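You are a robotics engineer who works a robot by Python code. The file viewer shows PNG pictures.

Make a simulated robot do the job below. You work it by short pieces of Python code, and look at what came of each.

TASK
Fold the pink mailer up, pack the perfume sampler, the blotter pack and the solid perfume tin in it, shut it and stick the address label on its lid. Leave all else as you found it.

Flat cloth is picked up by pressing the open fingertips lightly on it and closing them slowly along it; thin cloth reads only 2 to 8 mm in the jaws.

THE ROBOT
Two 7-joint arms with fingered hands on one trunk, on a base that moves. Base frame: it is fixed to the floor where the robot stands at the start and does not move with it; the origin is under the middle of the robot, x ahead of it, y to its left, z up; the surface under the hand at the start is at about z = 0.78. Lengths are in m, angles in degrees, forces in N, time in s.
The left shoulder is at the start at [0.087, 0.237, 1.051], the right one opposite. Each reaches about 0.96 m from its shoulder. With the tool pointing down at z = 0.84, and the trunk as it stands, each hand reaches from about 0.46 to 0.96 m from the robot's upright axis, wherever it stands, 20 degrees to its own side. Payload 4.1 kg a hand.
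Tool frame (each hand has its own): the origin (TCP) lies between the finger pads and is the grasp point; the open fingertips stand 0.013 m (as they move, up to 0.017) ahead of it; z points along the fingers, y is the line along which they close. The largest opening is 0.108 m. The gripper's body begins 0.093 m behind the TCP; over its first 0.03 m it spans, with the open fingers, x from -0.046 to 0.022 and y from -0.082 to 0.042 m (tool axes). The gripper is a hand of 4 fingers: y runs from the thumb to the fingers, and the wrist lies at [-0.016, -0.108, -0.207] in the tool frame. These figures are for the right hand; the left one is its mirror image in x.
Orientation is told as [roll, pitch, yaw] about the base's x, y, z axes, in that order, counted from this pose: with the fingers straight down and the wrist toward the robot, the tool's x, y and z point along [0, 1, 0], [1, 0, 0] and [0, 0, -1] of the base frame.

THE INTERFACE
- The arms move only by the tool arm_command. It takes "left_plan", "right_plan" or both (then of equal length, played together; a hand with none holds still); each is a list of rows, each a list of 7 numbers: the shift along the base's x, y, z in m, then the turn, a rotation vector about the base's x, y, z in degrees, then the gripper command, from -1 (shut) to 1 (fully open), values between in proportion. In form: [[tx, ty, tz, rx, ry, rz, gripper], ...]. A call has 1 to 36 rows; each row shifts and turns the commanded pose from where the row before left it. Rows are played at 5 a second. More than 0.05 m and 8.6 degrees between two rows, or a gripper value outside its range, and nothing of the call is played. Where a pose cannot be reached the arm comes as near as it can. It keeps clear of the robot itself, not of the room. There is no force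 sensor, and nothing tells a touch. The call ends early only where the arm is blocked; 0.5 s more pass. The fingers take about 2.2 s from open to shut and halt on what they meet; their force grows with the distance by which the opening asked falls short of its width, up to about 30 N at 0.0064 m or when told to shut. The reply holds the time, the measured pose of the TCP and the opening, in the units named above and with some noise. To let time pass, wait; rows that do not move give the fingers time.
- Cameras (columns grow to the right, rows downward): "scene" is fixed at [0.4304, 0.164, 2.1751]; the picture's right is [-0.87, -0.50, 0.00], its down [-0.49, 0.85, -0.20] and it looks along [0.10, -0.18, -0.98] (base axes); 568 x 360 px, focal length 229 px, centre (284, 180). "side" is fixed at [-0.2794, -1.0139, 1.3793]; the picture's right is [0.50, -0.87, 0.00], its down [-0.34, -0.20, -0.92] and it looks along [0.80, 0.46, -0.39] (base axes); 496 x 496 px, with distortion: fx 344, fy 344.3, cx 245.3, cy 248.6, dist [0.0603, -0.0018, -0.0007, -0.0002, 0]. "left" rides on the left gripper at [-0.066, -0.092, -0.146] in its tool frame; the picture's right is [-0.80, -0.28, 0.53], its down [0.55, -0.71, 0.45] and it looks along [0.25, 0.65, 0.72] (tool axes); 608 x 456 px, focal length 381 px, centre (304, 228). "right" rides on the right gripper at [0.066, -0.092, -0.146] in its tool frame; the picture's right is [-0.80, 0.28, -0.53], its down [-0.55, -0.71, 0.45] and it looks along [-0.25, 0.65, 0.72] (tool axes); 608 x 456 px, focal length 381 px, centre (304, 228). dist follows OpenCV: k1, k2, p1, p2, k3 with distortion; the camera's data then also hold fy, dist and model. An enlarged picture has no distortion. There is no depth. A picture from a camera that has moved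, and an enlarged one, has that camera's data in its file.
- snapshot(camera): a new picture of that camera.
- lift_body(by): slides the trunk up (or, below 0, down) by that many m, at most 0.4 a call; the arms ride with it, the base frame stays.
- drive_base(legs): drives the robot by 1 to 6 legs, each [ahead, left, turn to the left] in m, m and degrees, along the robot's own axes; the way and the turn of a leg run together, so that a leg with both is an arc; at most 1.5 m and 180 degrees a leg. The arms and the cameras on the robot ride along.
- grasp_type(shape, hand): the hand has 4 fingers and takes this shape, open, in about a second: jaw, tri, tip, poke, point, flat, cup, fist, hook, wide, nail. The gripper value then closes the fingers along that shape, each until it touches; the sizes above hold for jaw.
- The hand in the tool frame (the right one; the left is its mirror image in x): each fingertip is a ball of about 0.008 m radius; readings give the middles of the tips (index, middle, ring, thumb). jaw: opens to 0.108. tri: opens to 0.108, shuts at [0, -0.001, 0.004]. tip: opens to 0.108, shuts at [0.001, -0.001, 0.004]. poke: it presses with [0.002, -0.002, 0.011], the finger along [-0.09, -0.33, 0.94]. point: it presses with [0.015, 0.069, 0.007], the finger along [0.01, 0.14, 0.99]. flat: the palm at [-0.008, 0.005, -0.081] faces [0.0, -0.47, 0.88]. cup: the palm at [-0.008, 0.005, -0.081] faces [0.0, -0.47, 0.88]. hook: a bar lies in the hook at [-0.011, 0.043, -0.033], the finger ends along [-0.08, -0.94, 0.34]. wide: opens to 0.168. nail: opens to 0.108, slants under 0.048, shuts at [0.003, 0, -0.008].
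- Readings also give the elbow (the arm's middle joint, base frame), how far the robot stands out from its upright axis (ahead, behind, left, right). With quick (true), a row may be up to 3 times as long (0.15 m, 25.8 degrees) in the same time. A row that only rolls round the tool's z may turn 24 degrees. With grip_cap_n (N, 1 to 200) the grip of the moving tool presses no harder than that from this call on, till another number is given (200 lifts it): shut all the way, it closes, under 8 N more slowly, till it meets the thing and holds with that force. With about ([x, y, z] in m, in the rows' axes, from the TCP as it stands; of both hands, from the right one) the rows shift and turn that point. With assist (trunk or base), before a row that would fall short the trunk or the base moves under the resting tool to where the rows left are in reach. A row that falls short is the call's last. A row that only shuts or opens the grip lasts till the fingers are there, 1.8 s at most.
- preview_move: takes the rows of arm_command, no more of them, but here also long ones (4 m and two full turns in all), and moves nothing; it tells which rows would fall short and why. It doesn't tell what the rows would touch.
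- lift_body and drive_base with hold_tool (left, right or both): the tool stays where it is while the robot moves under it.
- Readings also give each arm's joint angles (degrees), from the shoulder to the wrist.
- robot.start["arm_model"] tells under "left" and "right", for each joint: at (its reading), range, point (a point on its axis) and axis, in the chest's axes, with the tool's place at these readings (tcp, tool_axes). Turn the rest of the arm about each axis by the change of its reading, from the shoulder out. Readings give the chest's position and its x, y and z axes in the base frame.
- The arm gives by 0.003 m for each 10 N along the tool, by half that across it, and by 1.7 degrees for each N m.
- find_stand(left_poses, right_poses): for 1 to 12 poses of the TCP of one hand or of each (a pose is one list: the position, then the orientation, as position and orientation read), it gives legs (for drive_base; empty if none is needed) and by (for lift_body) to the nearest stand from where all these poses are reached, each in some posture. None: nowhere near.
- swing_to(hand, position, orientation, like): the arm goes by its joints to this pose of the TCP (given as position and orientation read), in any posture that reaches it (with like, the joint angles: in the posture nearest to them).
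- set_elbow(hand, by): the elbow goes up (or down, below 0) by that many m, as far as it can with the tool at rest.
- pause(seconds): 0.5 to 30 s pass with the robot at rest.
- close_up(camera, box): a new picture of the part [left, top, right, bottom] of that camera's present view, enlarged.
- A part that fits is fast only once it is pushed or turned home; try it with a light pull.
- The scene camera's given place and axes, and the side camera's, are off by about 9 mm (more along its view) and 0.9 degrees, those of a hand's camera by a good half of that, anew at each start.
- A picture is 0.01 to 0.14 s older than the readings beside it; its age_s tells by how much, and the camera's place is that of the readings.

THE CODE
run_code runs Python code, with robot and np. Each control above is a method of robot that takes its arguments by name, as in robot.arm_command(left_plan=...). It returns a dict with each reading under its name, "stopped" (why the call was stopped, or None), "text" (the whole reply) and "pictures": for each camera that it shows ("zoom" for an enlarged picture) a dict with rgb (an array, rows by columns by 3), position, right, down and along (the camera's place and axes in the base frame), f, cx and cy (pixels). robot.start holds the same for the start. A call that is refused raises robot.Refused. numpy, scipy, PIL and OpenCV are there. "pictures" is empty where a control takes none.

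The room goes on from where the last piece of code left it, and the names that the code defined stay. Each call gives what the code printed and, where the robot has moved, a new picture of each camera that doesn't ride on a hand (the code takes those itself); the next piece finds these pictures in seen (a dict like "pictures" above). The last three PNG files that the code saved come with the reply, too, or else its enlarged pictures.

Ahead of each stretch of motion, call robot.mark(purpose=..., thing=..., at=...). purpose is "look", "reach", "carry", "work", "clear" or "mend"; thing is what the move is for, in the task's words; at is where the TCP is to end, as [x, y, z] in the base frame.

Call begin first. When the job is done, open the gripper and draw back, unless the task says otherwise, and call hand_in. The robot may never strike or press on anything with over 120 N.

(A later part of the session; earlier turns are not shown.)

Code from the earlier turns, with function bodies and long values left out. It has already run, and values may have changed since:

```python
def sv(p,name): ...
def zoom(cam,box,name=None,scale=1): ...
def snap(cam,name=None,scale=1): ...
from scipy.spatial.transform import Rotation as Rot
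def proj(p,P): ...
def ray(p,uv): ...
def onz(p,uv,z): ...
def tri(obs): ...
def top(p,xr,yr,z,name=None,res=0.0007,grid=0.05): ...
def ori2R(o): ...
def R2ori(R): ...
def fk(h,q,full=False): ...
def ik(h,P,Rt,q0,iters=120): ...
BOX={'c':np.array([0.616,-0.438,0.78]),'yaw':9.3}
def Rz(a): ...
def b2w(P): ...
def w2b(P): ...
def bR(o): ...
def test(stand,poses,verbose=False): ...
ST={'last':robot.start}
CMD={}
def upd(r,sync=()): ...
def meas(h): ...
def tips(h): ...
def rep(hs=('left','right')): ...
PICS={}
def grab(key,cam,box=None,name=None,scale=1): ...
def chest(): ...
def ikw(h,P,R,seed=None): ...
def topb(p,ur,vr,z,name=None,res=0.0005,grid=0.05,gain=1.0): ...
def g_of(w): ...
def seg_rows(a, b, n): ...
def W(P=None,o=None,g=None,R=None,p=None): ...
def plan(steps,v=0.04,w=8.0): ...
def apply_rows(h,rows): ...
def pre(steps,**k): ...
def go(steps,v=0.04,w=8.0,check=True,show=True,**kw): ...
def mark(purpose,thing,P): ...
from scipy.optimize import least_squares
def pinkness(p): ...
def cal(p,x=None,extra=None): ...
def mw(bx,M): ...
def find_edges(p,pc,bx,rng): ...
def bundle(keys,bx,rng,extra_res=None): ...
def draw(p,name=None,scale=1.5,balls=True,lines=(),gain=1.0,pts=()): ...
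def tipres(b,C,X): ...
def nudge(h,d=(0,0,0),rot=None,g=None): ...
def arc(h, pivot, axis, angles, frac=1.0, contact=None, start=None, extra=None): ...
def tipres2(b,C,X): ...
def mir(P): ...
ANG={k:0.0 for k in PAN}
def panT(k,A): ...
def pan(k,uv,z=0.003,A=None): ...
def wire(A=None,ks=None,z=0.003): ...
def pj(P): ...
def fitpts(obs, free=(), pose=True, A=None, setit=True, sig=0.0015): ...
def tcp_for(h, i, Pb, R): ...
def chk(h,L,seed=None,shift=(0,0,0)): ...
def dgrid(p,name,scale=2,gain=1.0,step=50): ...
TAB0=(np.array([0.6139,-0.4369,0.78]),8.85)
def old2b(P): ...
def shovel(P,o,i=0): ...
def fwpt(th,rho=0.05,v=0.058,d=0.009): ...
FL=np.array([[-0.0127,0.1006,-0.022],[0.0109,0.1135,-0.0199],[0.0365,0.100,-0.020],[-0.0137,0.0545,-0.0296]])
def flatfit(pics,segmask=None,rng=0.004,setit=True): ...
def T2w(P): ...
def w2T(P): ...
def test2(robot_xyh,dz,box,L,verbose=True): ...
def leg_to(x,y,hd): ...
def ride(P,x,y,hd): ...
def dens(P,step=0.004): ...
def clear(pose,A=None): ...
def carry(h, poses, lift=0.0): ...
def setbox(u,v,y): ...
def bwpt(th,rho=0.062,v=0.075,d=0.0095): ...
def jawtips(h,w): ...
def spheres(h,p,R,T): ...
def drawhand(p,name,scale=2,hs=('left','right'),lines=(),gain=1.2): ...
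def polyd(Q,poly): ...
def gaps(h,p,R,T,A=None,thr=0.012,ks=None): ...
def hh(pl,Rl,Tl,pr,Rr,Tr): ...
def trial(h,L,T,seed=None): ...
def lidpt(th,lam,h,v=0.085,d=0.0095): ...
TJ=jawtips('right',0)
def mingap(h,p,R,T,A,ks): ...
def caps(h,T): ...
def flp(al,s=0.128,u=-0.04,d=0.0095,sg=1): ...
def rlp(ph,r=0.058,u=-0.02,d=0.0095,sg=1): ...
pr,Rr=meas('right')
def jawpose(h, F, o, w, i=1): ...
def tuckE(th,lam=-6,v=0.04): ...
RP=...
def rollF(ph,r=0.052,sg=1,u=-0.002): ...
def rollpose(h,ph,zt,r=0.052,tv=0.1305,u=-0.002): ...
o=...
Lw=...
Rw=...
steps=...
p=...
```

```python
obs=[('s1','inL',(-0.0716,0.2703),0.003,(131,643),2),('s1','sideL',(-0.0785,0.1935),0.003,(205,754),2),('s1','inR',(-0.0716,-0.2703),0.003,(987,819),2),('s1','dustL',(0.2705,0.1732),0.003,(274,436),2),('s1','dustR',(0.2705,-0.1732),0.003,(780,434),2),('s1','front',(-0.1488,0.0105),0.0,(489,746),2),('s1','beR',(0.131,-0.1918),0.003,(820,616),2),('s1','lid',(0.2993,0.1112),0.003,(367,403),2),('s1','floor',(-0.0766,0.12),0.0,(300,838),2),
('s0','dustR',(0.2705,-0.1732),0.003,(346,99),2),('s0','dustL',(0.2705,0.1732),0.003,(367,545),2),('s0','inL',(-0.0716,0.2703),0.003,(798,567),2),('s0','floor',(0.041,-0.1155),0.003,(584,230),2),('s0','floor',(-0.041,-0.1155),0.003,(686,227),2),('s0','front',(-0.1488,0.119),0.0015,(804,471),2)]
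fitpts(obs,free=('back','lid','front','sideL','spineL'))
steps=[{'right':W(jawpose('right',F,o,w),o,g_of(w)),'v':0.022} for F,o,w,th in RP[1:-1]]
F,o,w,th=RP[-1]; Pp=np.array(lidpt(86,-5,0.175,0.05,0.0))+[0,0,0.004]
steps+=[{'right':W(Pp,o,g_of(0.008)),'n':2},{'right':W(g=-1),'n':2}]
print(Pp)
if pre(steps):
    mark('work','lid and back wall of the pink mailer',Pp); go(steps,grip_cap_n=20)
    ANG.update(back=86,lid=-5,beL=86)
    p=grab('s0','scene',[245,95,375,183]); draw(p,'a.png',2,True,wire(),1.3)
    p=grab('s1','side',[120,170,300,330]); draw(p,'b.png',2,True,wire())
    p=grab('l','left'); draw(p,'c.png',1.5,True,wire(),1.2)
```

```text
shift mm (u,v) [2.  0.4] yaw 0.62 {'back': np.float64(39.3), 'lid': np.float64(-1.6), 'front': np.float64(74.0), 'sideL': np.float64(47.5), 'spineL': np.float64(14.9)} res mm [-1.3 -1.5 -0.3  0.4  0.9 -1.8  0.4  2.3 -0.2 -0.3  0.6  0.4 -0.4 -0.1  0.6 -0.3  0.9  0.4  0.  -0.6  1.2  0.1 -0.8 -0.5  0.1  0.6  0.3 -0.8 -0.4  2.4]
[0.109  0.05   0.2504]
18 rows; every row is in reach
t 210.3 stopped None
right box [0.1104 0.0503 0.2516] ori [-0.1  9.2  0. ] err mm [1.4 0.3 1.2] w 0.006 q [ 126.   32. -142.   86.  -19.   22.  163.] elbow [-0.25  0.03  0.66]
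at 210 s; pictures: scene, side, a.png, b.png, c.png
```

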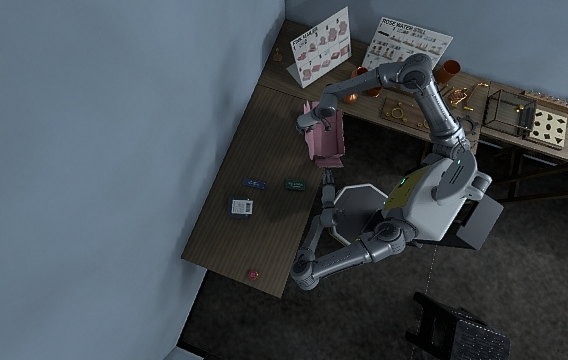

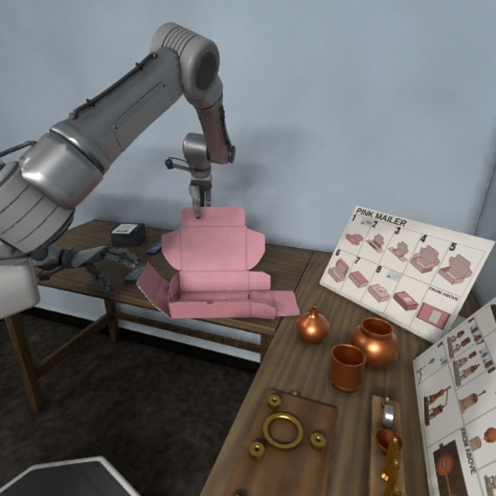

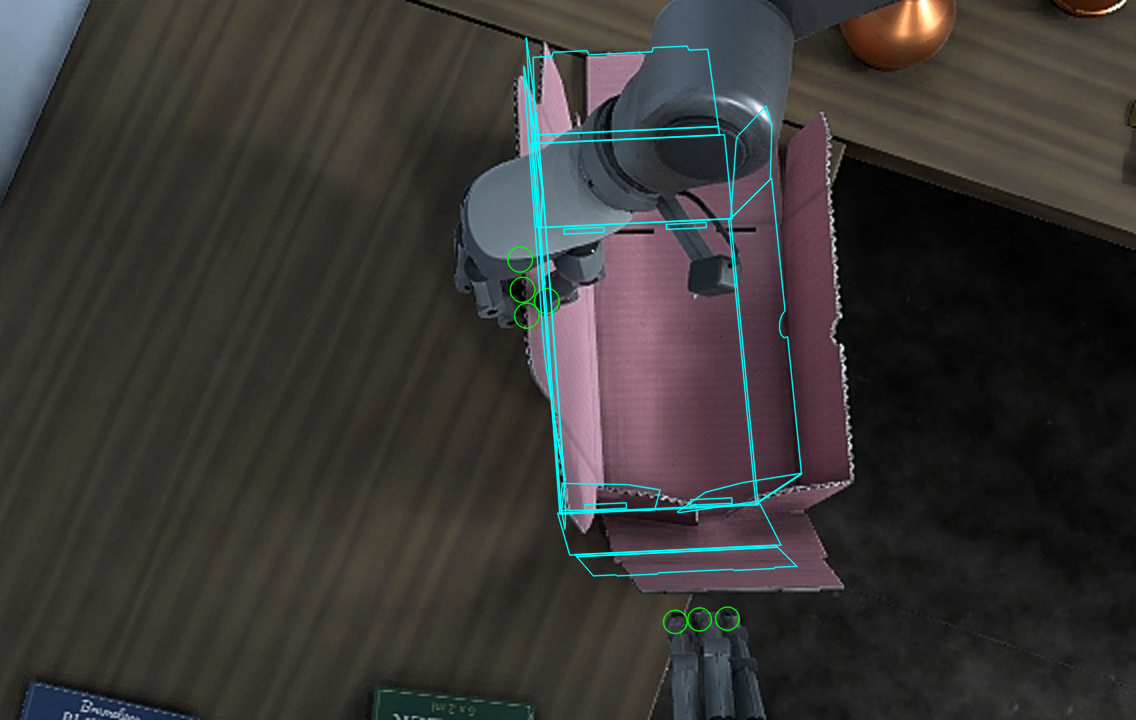

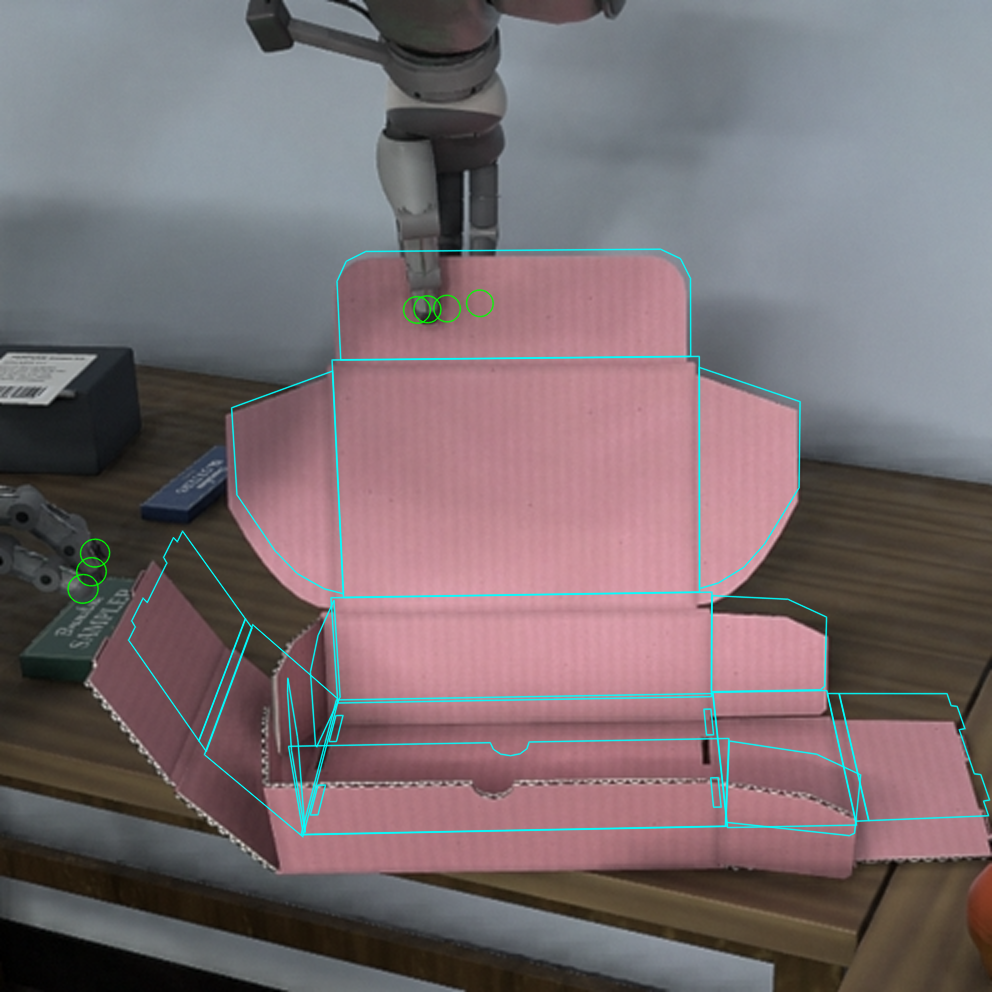

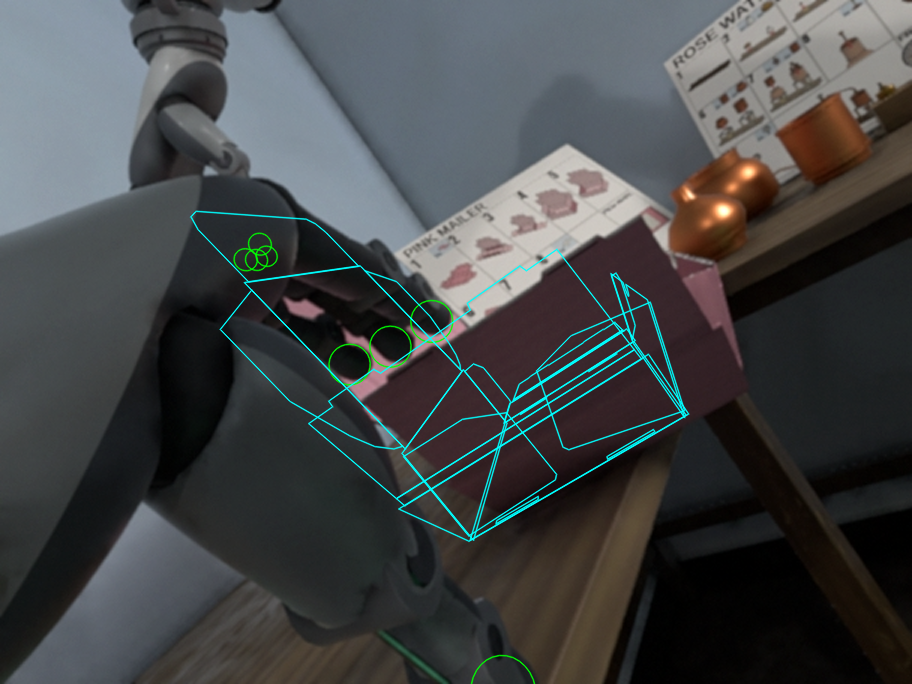

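```python
BOX['c']=b2w([-0.035,0,0]); ANG.update(back=76,lid=0)
obs=[('s1','inL',(-0.0716,0.2703),0.003,(90,682),2),('s1','inL',(0.0716,0.2703),0.003,(154,563),2),('s1','sideL',(-0.0785,0.1935),0.003,(178,791),2),('s1','inR',(-0.0716,-0.2703),0.003,(986,855),2),('s1','inR',(0.0716,-0.2703),0.003,(955,722),2),('s1','dustL',(0.2705,0.1732),0.003,(227,416),2),('s1','dustR',(0.2705,-0.1732),0.003,(797,409),2),('s1','front',(-0.1488,0.0105),0.0,(474,786),2),('s1','beR',(0.131,-0.1918),0.003,(825,636),2),('s1','lid',(0.2993,-0.1112),0.003,(695,362),2),('s1','floor',(-0.0766,0.12),0.0,(279,873),2),('s1','back',(0.1492,-0.119),0.003,(712,611),2),('s1','tuck',(0.3648,-0.088),0.003,(660,255),2),
('s0','dustR',(0.2705,-0.1732),0.003,(545,43),2),('s0','inL',(-0.0716,0.2703),0.003,(843,587),2),('s0','floor',(0.025,-0.1155),0.003,(654,231),2),('s0','floor',(-0.057,-0.1155),0.003,(756,230),2),('s0','front',(-0.1488,0.119),0.0015,(852,482),2),('s0','inR',(0.0716,-0.2703),0.003,(587,56),2),('s0','tuck',(0.359,-0.1),0.0015,(518,78),2),('s0','beL',(0.082,0.1918),0.0015,(697,524),2),('s0','feL',(-0.082,0.1918),0.0015,(727,512),2)]
fitpts(obs,free=('back','lid','tuck','front','sideL','spineL','beL','feL')); rep(); print('boxT',w2T(BOX['c']),BOX['yaw']-TAB0[1],'edge',[np.round(w2b(T2w([-0.181,v])),3) for v in(-0.2,0.0,0.2)]); print(ST['last']['right_fingertips'])
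draw(PICS['s0'],'a.png',2,True,wire(),1.3); draw(PICS['s1'],'b.png',2,True,wire())
p=grab('r','right'); draw(p,'c.png',1.5,True,wire(),1.2)
```

```text
shift mm (u,v) [-0.9  4.6] yaw -1.1 {'back': np.float64(73.9), 'lid': np.float64(1.1), 'tuck': np.float64(-3.8), 'front': np.float64(71.4), 'sideL': np.float64(44.6), 'spineL': np.float64(12.9), 'beL': np.float64(76.9), 'feL': np.float64(82.7)} res mm [-1.  -1.7 -0.8 -0.3 -0.9 -0.   3.1  1.  -1.3  2.6  0.1  1.8  0.7  4.5 -0.3  0.7  1.1  2.7  0.9  4.6  1.4  0.3 -1.6  0.8 -1.4  3.6 -1.3  0.5 -0.3 -0.6 -1.3
  1.1 -1.  -0.5  1.4 -0.9 -2.6  2.1 -0.2 -1.6 -0.5 -0.1 -2.8  0.5]
t 210.3 stopped None
left box [0.0213 0.2821 0.0889] ori [ -0.1 -45.3 -89.2] err mm [1.6 1.4 0.9] w 0.1048 q [  45.   71. -100.  124.  -86.  -40.  140.] elbow [0.19 0.74 0.33]
right box [0.1454 0.0485 0.2516] ori [-0.1  9.2  1.1] err mm [1.4 0.3 1.2] w 0.006 q [ 126.   32. -142.   86.  -19.   22.  163.] elbow [-0.21  0.02  0.66]
boxT [-0.1248  0.0054  0.    ] 22.830474845443426 edge [array([-0.131, -0.167,  0.   ]), array([-0.054,  0.017,  0.   ]), array([0.024, 0.201, 0.   ])]
[[0.0094, 0.0087, 0.0032], [-0.0086, 0.0103, 0.0028], [-0.0285, 0.0103, -0.0002], [0.0018, -0.0048, 0.0009]]
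at 210 s; pictures: a.png, b.png, c.png
```

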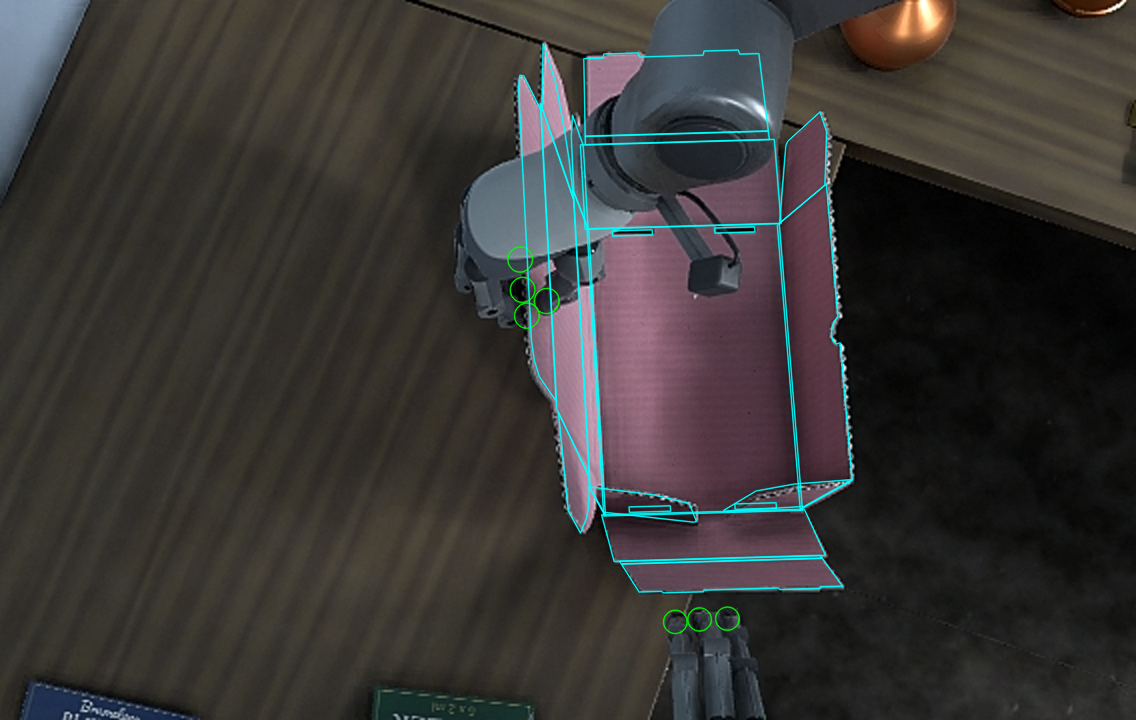

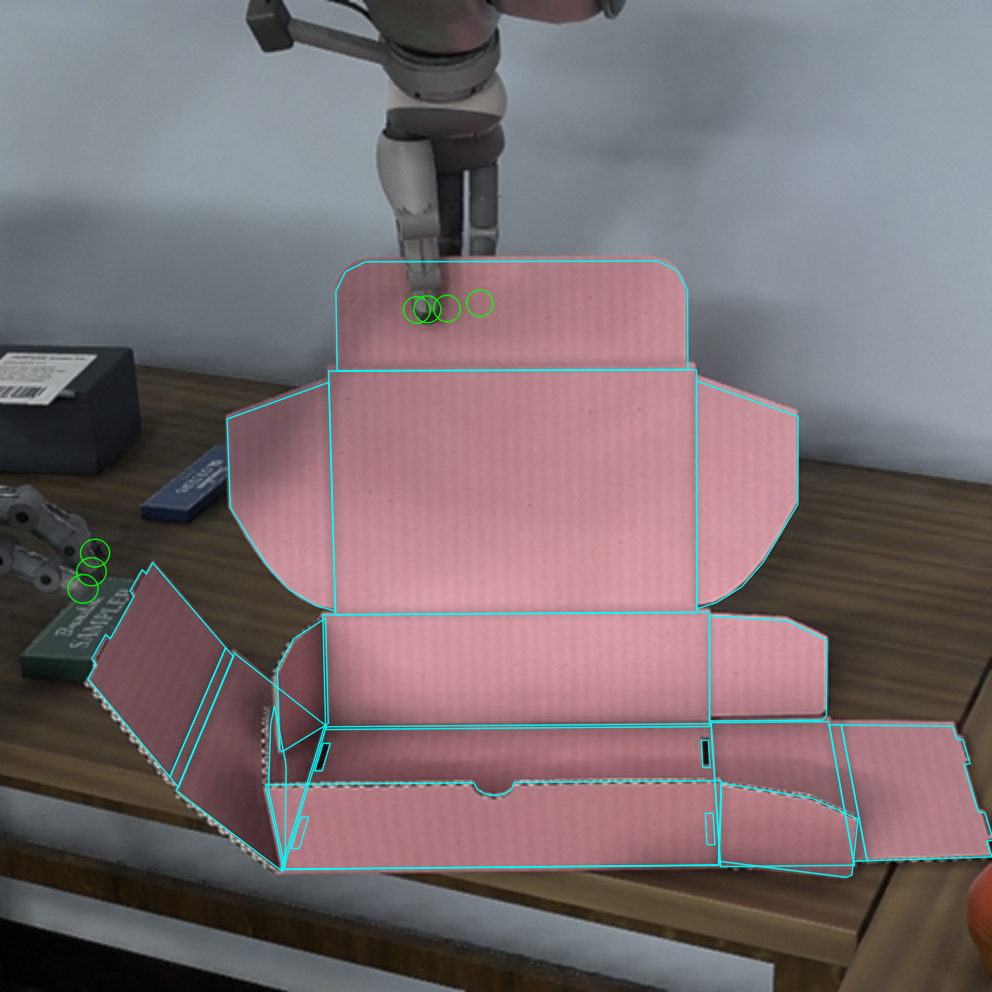

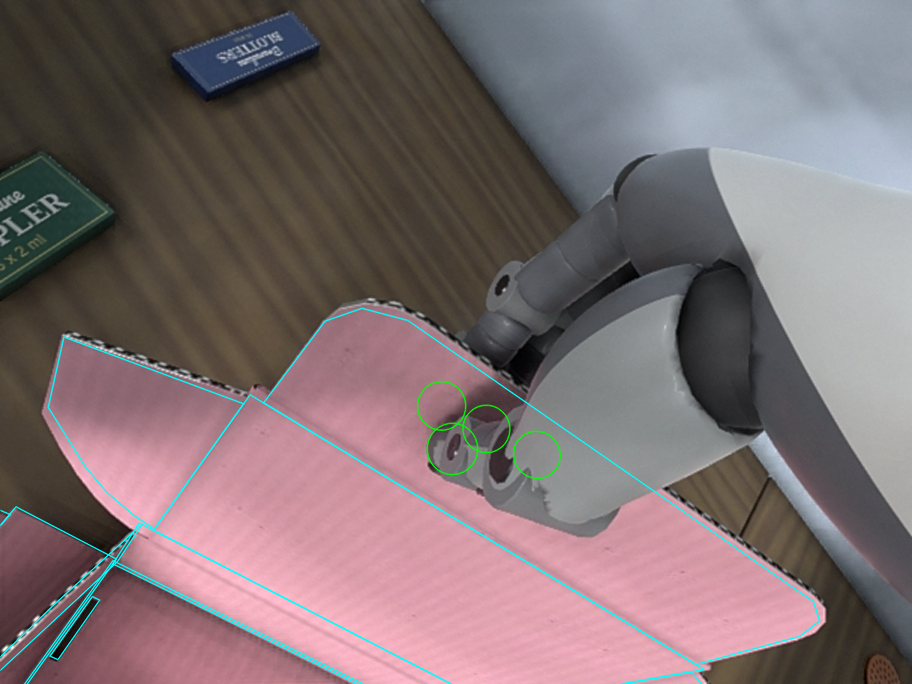

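```python
P0=w2b(CMD['right']['p']); print(P0)
steps=[{'right':W(P0+[0,0,0.003],[0,-2,1]),'n':3},{'right':W(P0+[0,0,0.006],[0,-20,1]),'n':5}]
if pre(steps):
    mark('mend','pink mailer, back onto the table with its back wall upright',P0+[0,0,0.006]); go(steps); print(ST['last']['right_fingertips'])
    p=grab('s0','scene',[245,95,375,183]); draw(p,'a.png',2,True,(),1.3)
    p=grab('s1','side',[120,170,300,330]); draw(p,'b.png',2,True)
    p=grab('l','left'); draw(p,'c.png',1.5,True,(),1.5)
```

```text
[0.1441 0.0482 0.2504]
8 rows; every row is in reach
t 212.4 stopped None
right box [0.1454 0.047  0.2571] ori [ -0.  -20.    1.2] err mm [ 1.4 -1.2  0.7] w 0.006 q [ 117.   46. -134.  106.  -20.  -18.  149.] elbow [-0.28 -0.06  0.63]
[[0.0092, 0.0093, 0.0038], [-0.0086, 0.0103, 0.0028], [-0.0285, 0.0103, -0.0002], [0.0018, -0.0048, 0.0009]]
at 212 s; pictures: scene, side, a.png, b.png, c.png
```

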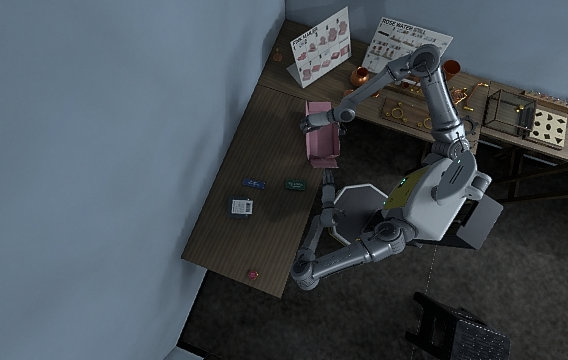

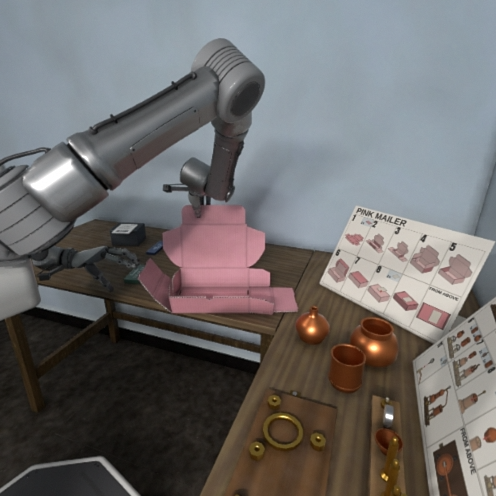

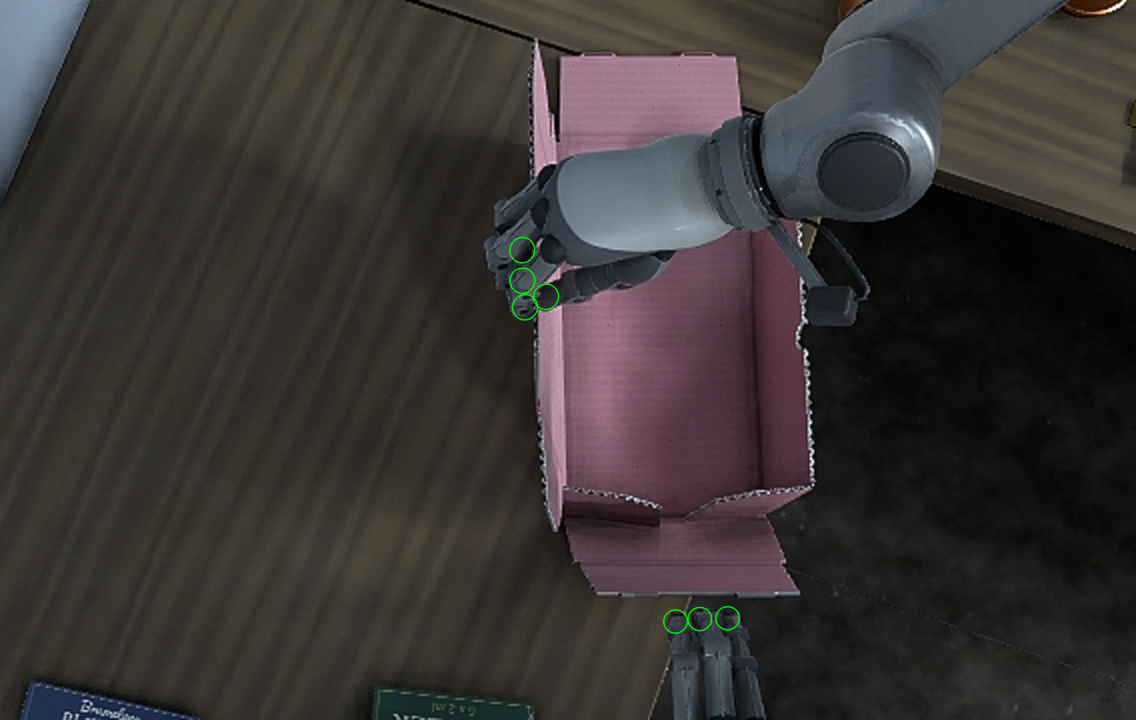

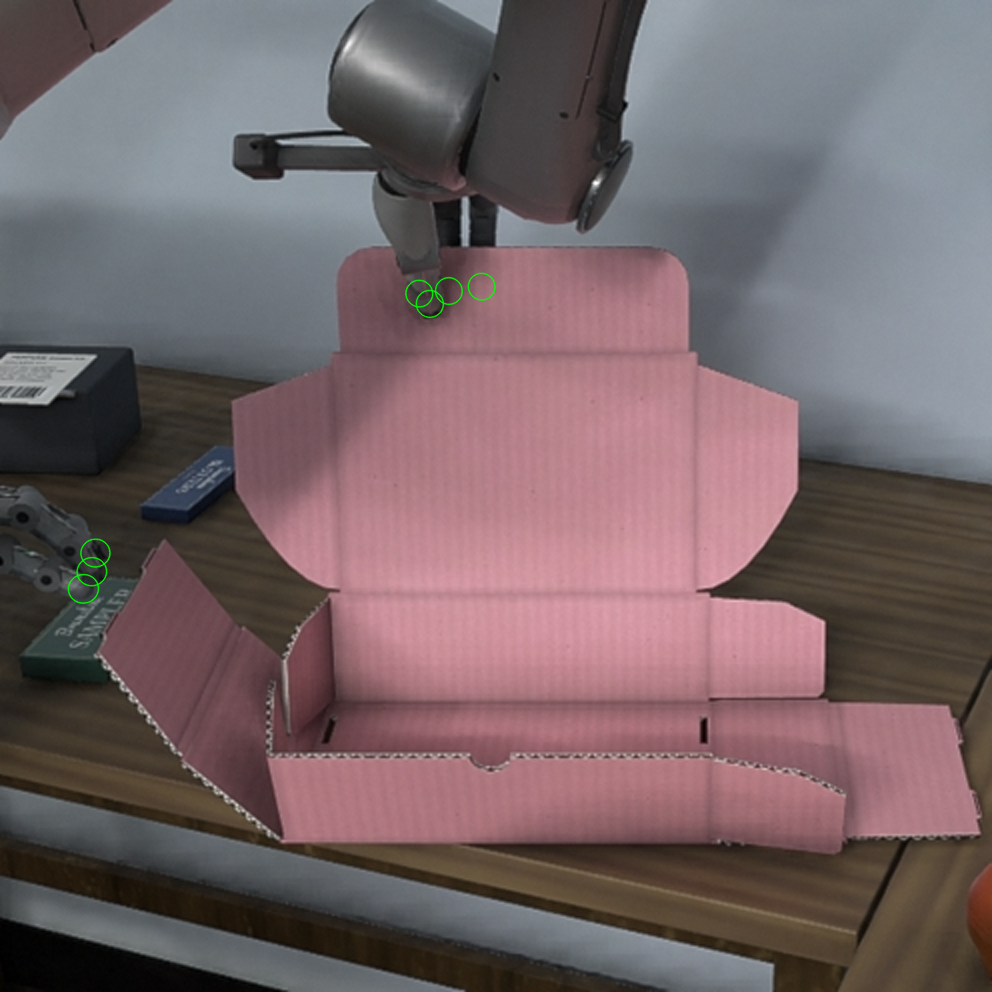

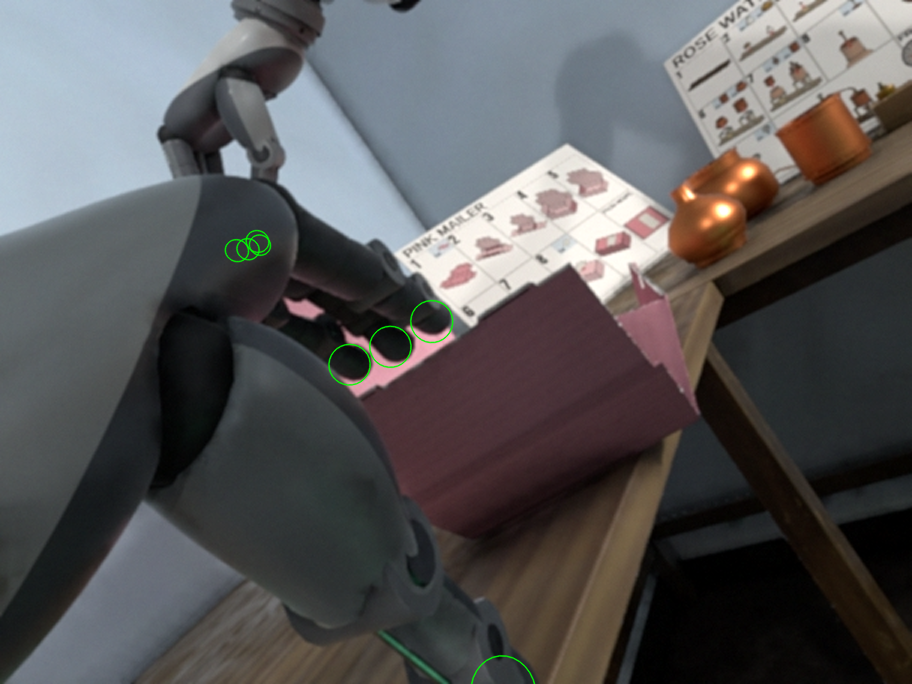

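```python
def fit6(obs,free=(),setit=True,tilt=True):
    A=dict(ANG); c0=BOX['c'].copy(); y0=BOX['yaw']
    def res(x):
        B=dict(A); B.update({k:x[6+i] for i,k in enumerate(free)}); out=[]; Rt=Rot.from_rotvec([x[4],x[5],0],degrees=True).as_matrix()
        for p,k,uv,z,px,sc in obs:
            pc=cal(PICS[p]); Pw=c0+Rz(y0)@np.r_[x[:2],x[3]]+Rz(y0+x[2])@Rt@pan(k,uv,z,B)[0]; d=(Pw-pc['position'])@pc['along']
            out+=list((proj(pc,Pw)-np.array(px)/sc)*d/pc['f']/0.001)
        w=0.1 if tilt else 100
        return np.array(out+list(x[:2]*10)+[x[2]*0.01,x[3]*1000*w,x[4]*w*3,x[5]*w*3]+[(x[6+i]-A[k])*0.002 for i,k in enumerate(free)])
    sol=least_squares(res,np.r_[np.zeros(6),[A[k] for k in free]],x_scale=np.r_[0.001,0.001,0.3,0.001,0.3,0.3,np.ones(len(free))]); x=sol.x
    print('shift mm',np.round(x[[0,1,3]]*1000,1),'yaw %.2f roll %.2f pitch %.2f'%(x[2],x[4],x[5]),{k:round(float(x[6+i]),1) for i,k in enumerate(free)},'rms %.1f max %.1f'%(np.sqrt(np.mean(sol.fun[:2*len(obs)]**2)),np.abs(sol.fun[:2*len(obs)]).max()),'at',np.abs(sol.fun[:2*len(obs)]).argmax()//2)
    if setit: BOX['c']=c0+Rz(y0)@np.r_[x[:2],0]; BOX['yaw']=y0+x[2]; ANG.update({k:float(x[6+i]) for i,k in enumerate(free)})
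    return x
obs=[('s1','inL',(-0.0716,0.2703),0.003,(101,655),2),('s1','inL',(0.0716,0.2703),0.003,(165,540),2),('s1','sideL',(-0.0785,0.1935),0.003,(184,760),2),('s1','inR',(-0.0716,-0.2703),0.003,(979,833),2),('s1','inR',(0.0716,-0.2703),0.003,(948,706),2),('s1','dustL',(0.2705,0.1732),0.003,(232,402),2),('s1','dustR',(0.2705,-0.1732),0.003,(798,403),2),('s1','front',(-0.1488,0.0105),0.0,(472,758),2),('s1','beR',(0.131,-0.1918),0.003,(825,622),2),('s1','lid',(0.2993,-0.1112),0.003,(696,353),2),('s1','lid',(0.2993,0.1112),0.003,(333,353),2),('s1','floor',(-0.0766,0.12),0.0,(283,842),2),('s1','back',(0.1492,-0.119),0.003,(710,594),2),('s1','tuck',(0.3648,-0.088),0.003,(661,248),2),('s1','floor',(0.041,-0.1155),0.003,(704,730),2),('s1','floor',(0.041,0.1155),0.003,(330,731),2),
('s0','dustR',(0.2705,-0.1732),0.003,(537,39),2),('s0','inL',(-0.0716,0.2703),0.003,(799,593),2),('s0','inL',(0.0716,0.2703),0.003,(597,593),2),('s0','front',(-0.1488,0.119),0.0015,(812,487),2),('s0','inR',(0.0716,-0.2703),0.003,(561,57),2),('s0','inR',(-0.0716,-0.2703),0.003,(736,57),2),('s0','beL',(0.082,0.1918),0.0015,(659,526),2),('s0','feL',(-0.082,0.1918),0.0015,(688,517),2),('s0','back',(0.1492,0.119),0.0015,(564,488),2),
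('l','inL',(-0.0716,0.2703),0.0,(572,264),1.5),('l','sideL',(0.0785,0.12),0.0,(476,539),1.5),('l','sideL',(-0.0785,0.12),0.0,(698,413),1.5)]
x=fit6(obs,free=('back','lid','tuck','front','sideL','spineL','beL','feL')); rep(); print('boxT',w2T(BOX['c']),BOX['yaw']-TAB0[1])
```

```text
shift mm [25.9  1.2  2.2] yaw -1.35 roll -0.22 pitch -0.51 {'back': 81.5, 'lid': -3.9, 'tuck': -14.7, 'front': 72.7, 'sideL': 44.3, 'spineL': 13.3, 'beL': 78.6, 'feL': 81.5} rms 1.0 max 2.5 at 0
t 212.4 stopped None
left box [-0.0114  0.2804  0.089 ] ori [ -0.1 -45.3 -87.8] err mm [1.4 1.2 1. ] w 0.1048 q [  45.   71. -100.  124.  -86.  -40.  140.] elbow [0.14 0.74 0.33]
right box [0.1185 0.0486 0.2571] ori [ -0.  -20.    2.6] err mm [ 1.4 -1.1  0.7] w 0.006 q [ 117.   46. -134.  106.  -20.  -18.  149.] elbow [-0.3  -0.07  0.63]
boxT [-0.1014  0.0165  0.    ] 21.477538403543903
at 212 s; pictures: none, as the robot has not moved
```

```python
ANG['tuck']=8
o=[0,-45,-90]; w=0.071
LP=[jawpose('left',[-0.002,v,z],o,w) for v,z in[(0.238,0.107),(0.195,0.117),(0.15,0.127),(0.106,0.128)]]
steps=[{'right':nudge('right',(0,0,-0.0065)),'left':W(LP[0],o,g_of(0.085)),'n':3},{'right':nudge('right',(-0.014,0,-0.0055)),'left':W(g=g_of(w)),'n':3}]
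mark('work','left side wall of the pink mailer',LP[0]); go(steps)
p=grab('s1','side',[120,170,300,330]); draw(p,'b.png',2,True,wire({**ANG,'back':85}))
p=grab('s0','scene',[245,95,375,183]); draw(p,'a.png',2,True,wire({**ANG,'back':85}),1.3)
```

```text
t 214.1 stopped None
left box [-0.012   0.2718  0.081 ] ori [ -0.1 -45.4 -89.8] err mm [-0.   0.2  1.9] w 0.0651 q [  46.   70. -100.  122.  -89.  -39.  144.] elbow [0.15 0.73 0.33]
right box [0.1037 0.0502 0.2565] ori [ -0.  -20.5   2.7] err mm [0.7 0.4 5.6] w 0.0072 q [ 114.   49. -131.  110.  -15.  -21.  140.] elbow [-0.31 -0.09  0.61]
at 214 s; pictures: scene, side, b.png, a.png
```

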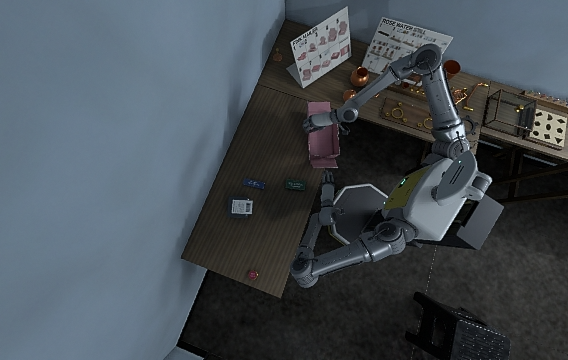

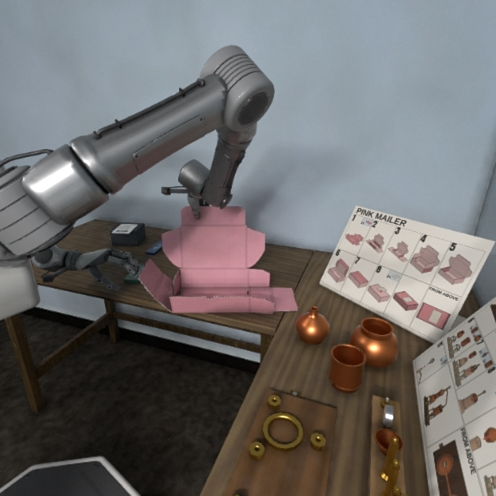

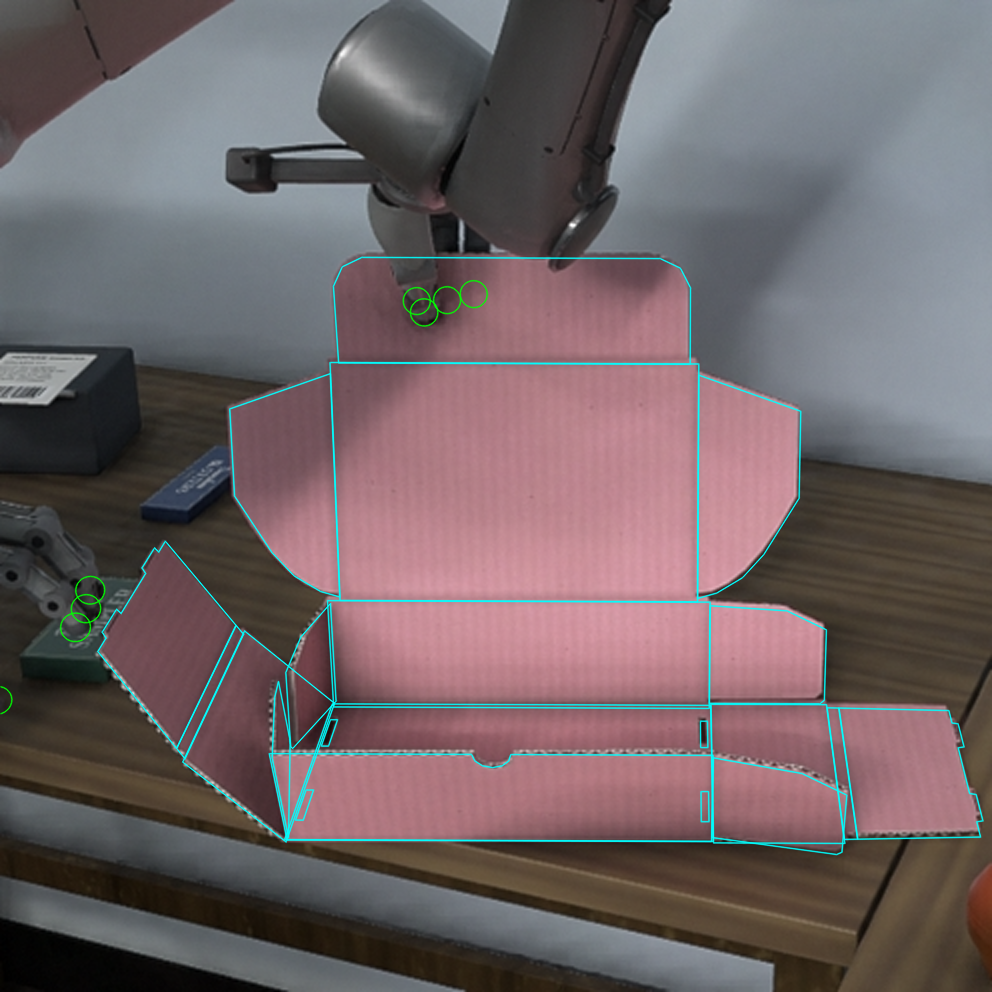

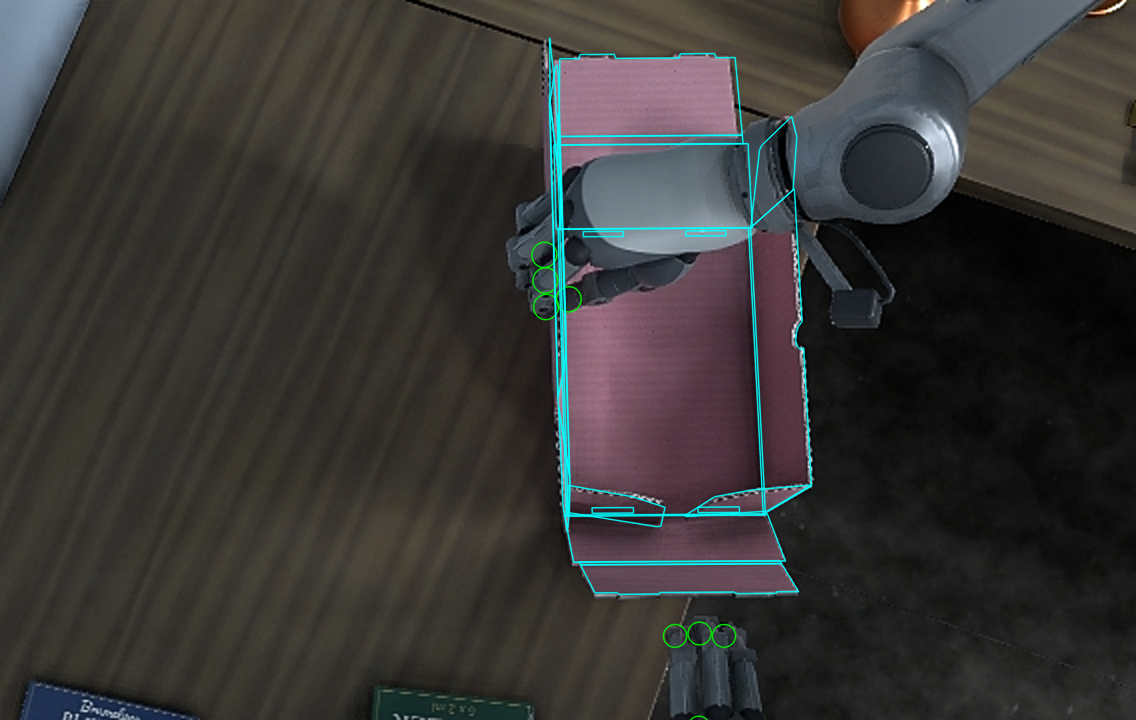

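```python
ANG.update(back=85)
steps=[{'left':W(P),'v':0.016} for P in LP[1:]]
steps+=[{'left':W(jawpose('left',rollF(50),o,w)),'v':0.009}]
P,o2,w2=rollpose('left',72,0.046); steps+=[{'left':W(P,o2,g_of(w2)),'v':0.009}]
mark('work','left inner side panel of the pink mailer',P); go(steps); rep(('right',))
ANG.update(sideL=90,spineL=36,inL=36,feL=90,beL=90)
p=grab('z2','side',[160,240,235,315]); draw(p,'b.png',2,True,wire(ks=['sideL','spineL','inL','front','feL','beL']))
p=grab('s0','scene',[280,110,350,175]); draw(p,'a.png',2,True,wire(),1.3)
p=grab('l','left'); draw(p,'c.png',1.5,True,wire(ks=['sideL','spineL','inL','front']),1.6)
```

```text
t 217.6 stopped None
left box [-0.0108  0.1025  0.0794] ori [ -0.2 -45.  -89.7] err mm [1.2 0.  0.5] w 0.0727 q [ 54.  48. -96. 108. -65. -35. 130.] elbow [0.16 0.59 0.28]
t 217.6 stopped None
right box [0.1035 0.0502 0.2564] ori [  0.1 -20.4   2.7] err mm [0.5 0.4 5.5] w 0.0073 q [ 115.   49. -131.  110.  -15.  -21.  140.] elbow [-0.32 -0.09  0.61]
at 218 s; pictures: scene, side, b.png, a.png, c.png
```

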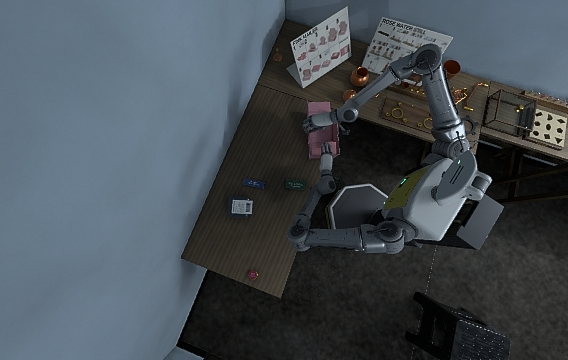

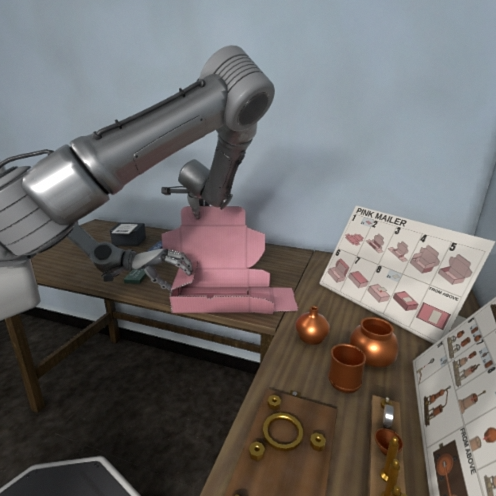

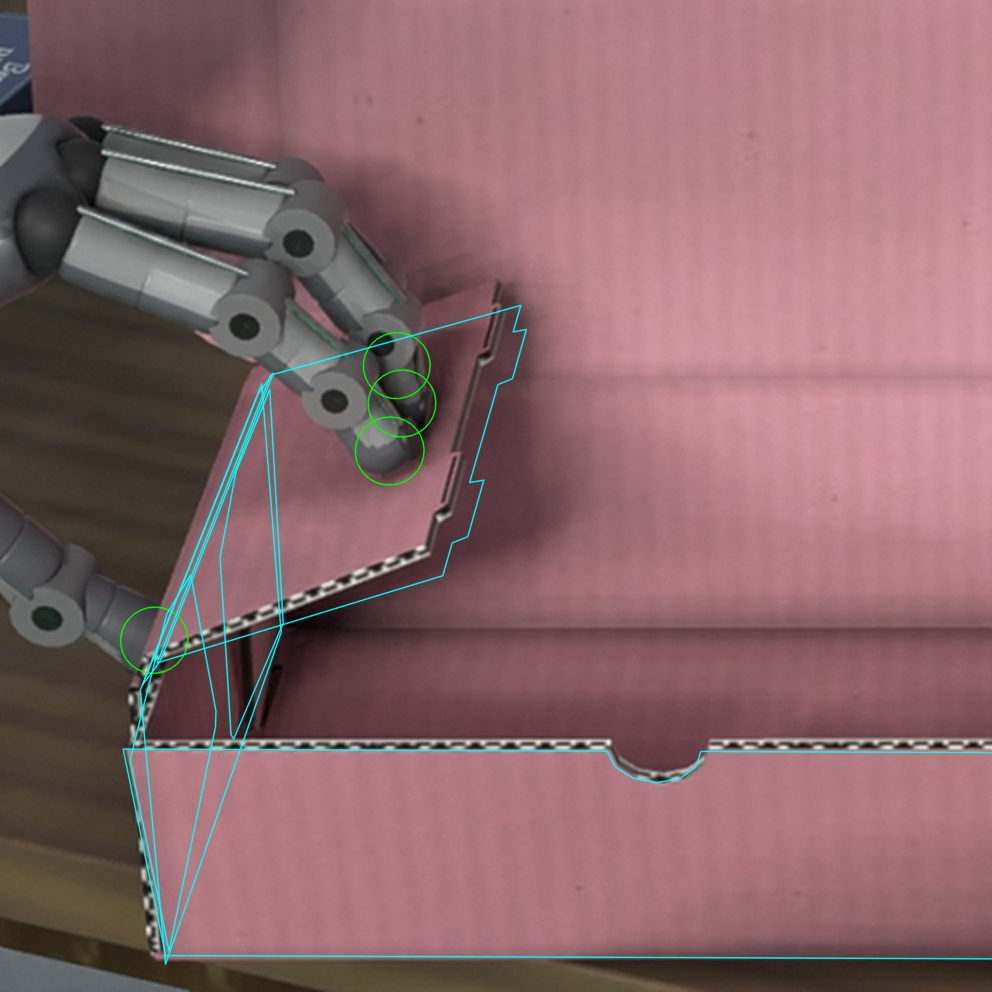

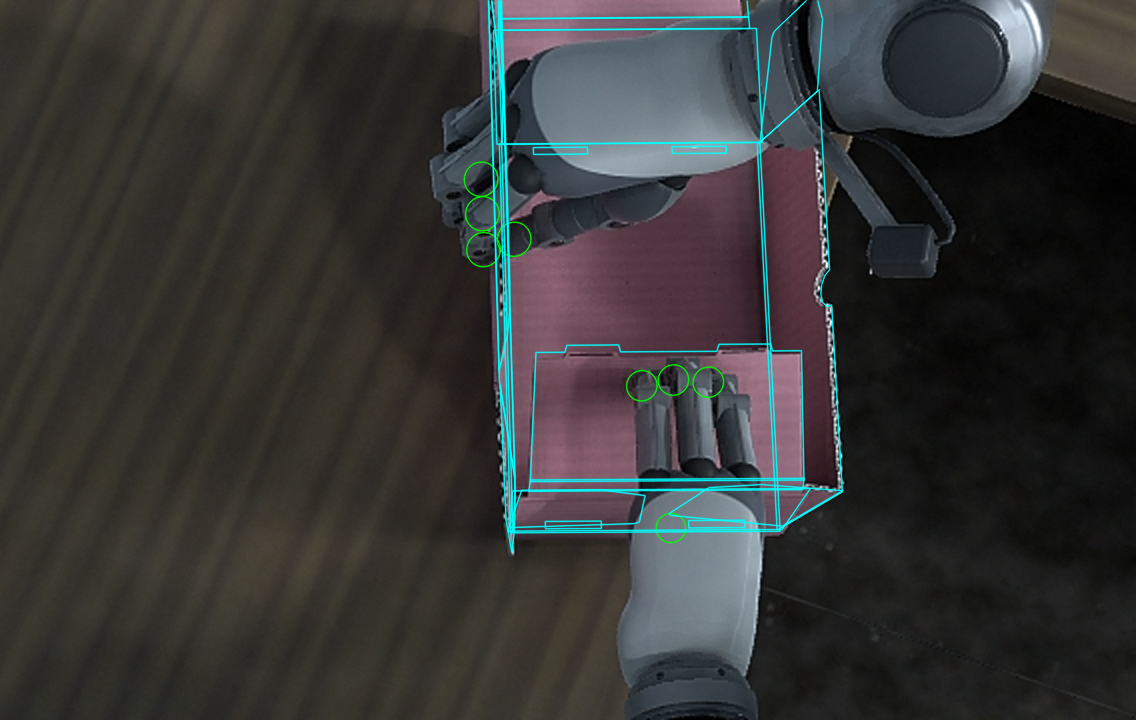

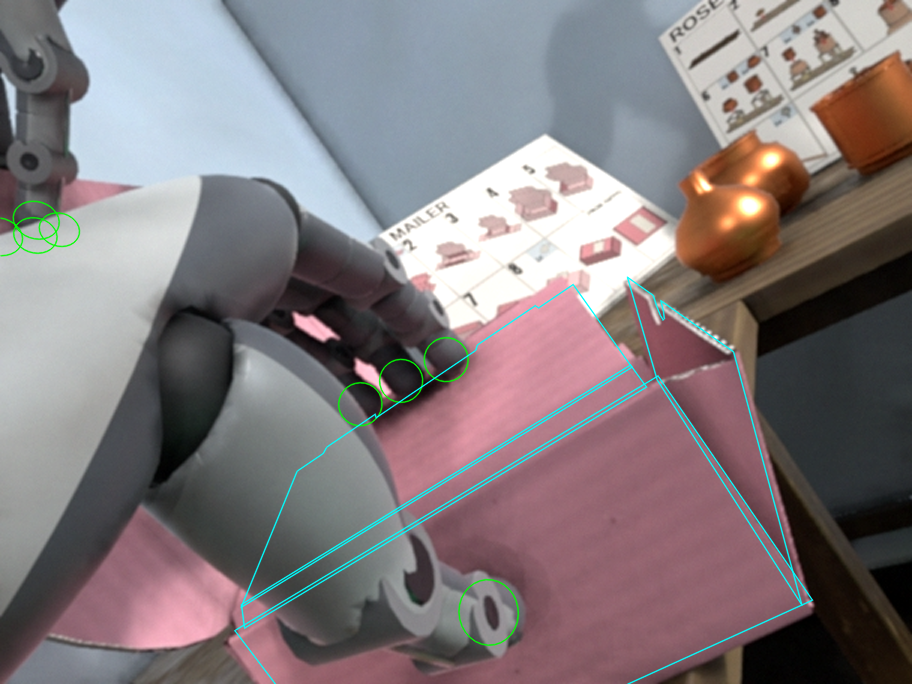

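```python
steps=[]
for ph,zt in[(88,0.044),(105,0.042),(125,0.04)]:
    P,o2,w2=rollpose('left',ph,zt,tv=0.131); steps+=[{'left':W(P,o2,g_of(w2)),'v':0.004,'w':3.5}]
go(steps); rep(('right',)); print(np.round([w2b(t) for t in tips('left')],4))
ANG.update(spineL=62,inL=62)
p=grab('z2','side',[160,240,235,315]); draw(p,'b.png',2,True,wire(ks=['sideL','spineL','inL','front']))
p=grab('s0','scene',[280,110,350,175]); draw(p,'a.png',2,True,wire(),1.3)
p=grab('l','left'); draw(p,'c.png',1.5,True,wire(ks=['sideL','spineL','inL','front']),1.2)
```

```text
t 220.1 stopped None
left box [-0.011   0.097   0.0734] ori [  0.2 -17.6 -90. ] err mm [ 1.  -1.8 21.4] w 0.0564 q [  81.   44. -116.  116.  -16.  -36.  110.] elbow [0.18 0.49 0.41]
t 220.1 stopped None
right box [0.1032 0.0484 0.2554] ori [ -0.  -20.5   2.7] err mm [ 0.1 -1.4  4.5] w 0.0068 q [ 114.   49. -131.  110.  -15.  -21.  140.] elbow [-0.32 -0.08  0.61]
[[-0.0196  0.0597  0.0809]
 [-0.0009  0.0602  0.0835]
 [ 0.0157  0.0666  0.0829]
 [-0.0075  0.1267  0.0616]]
at 220 s; pictures: scene, side, b.png, a.png, c.png
```

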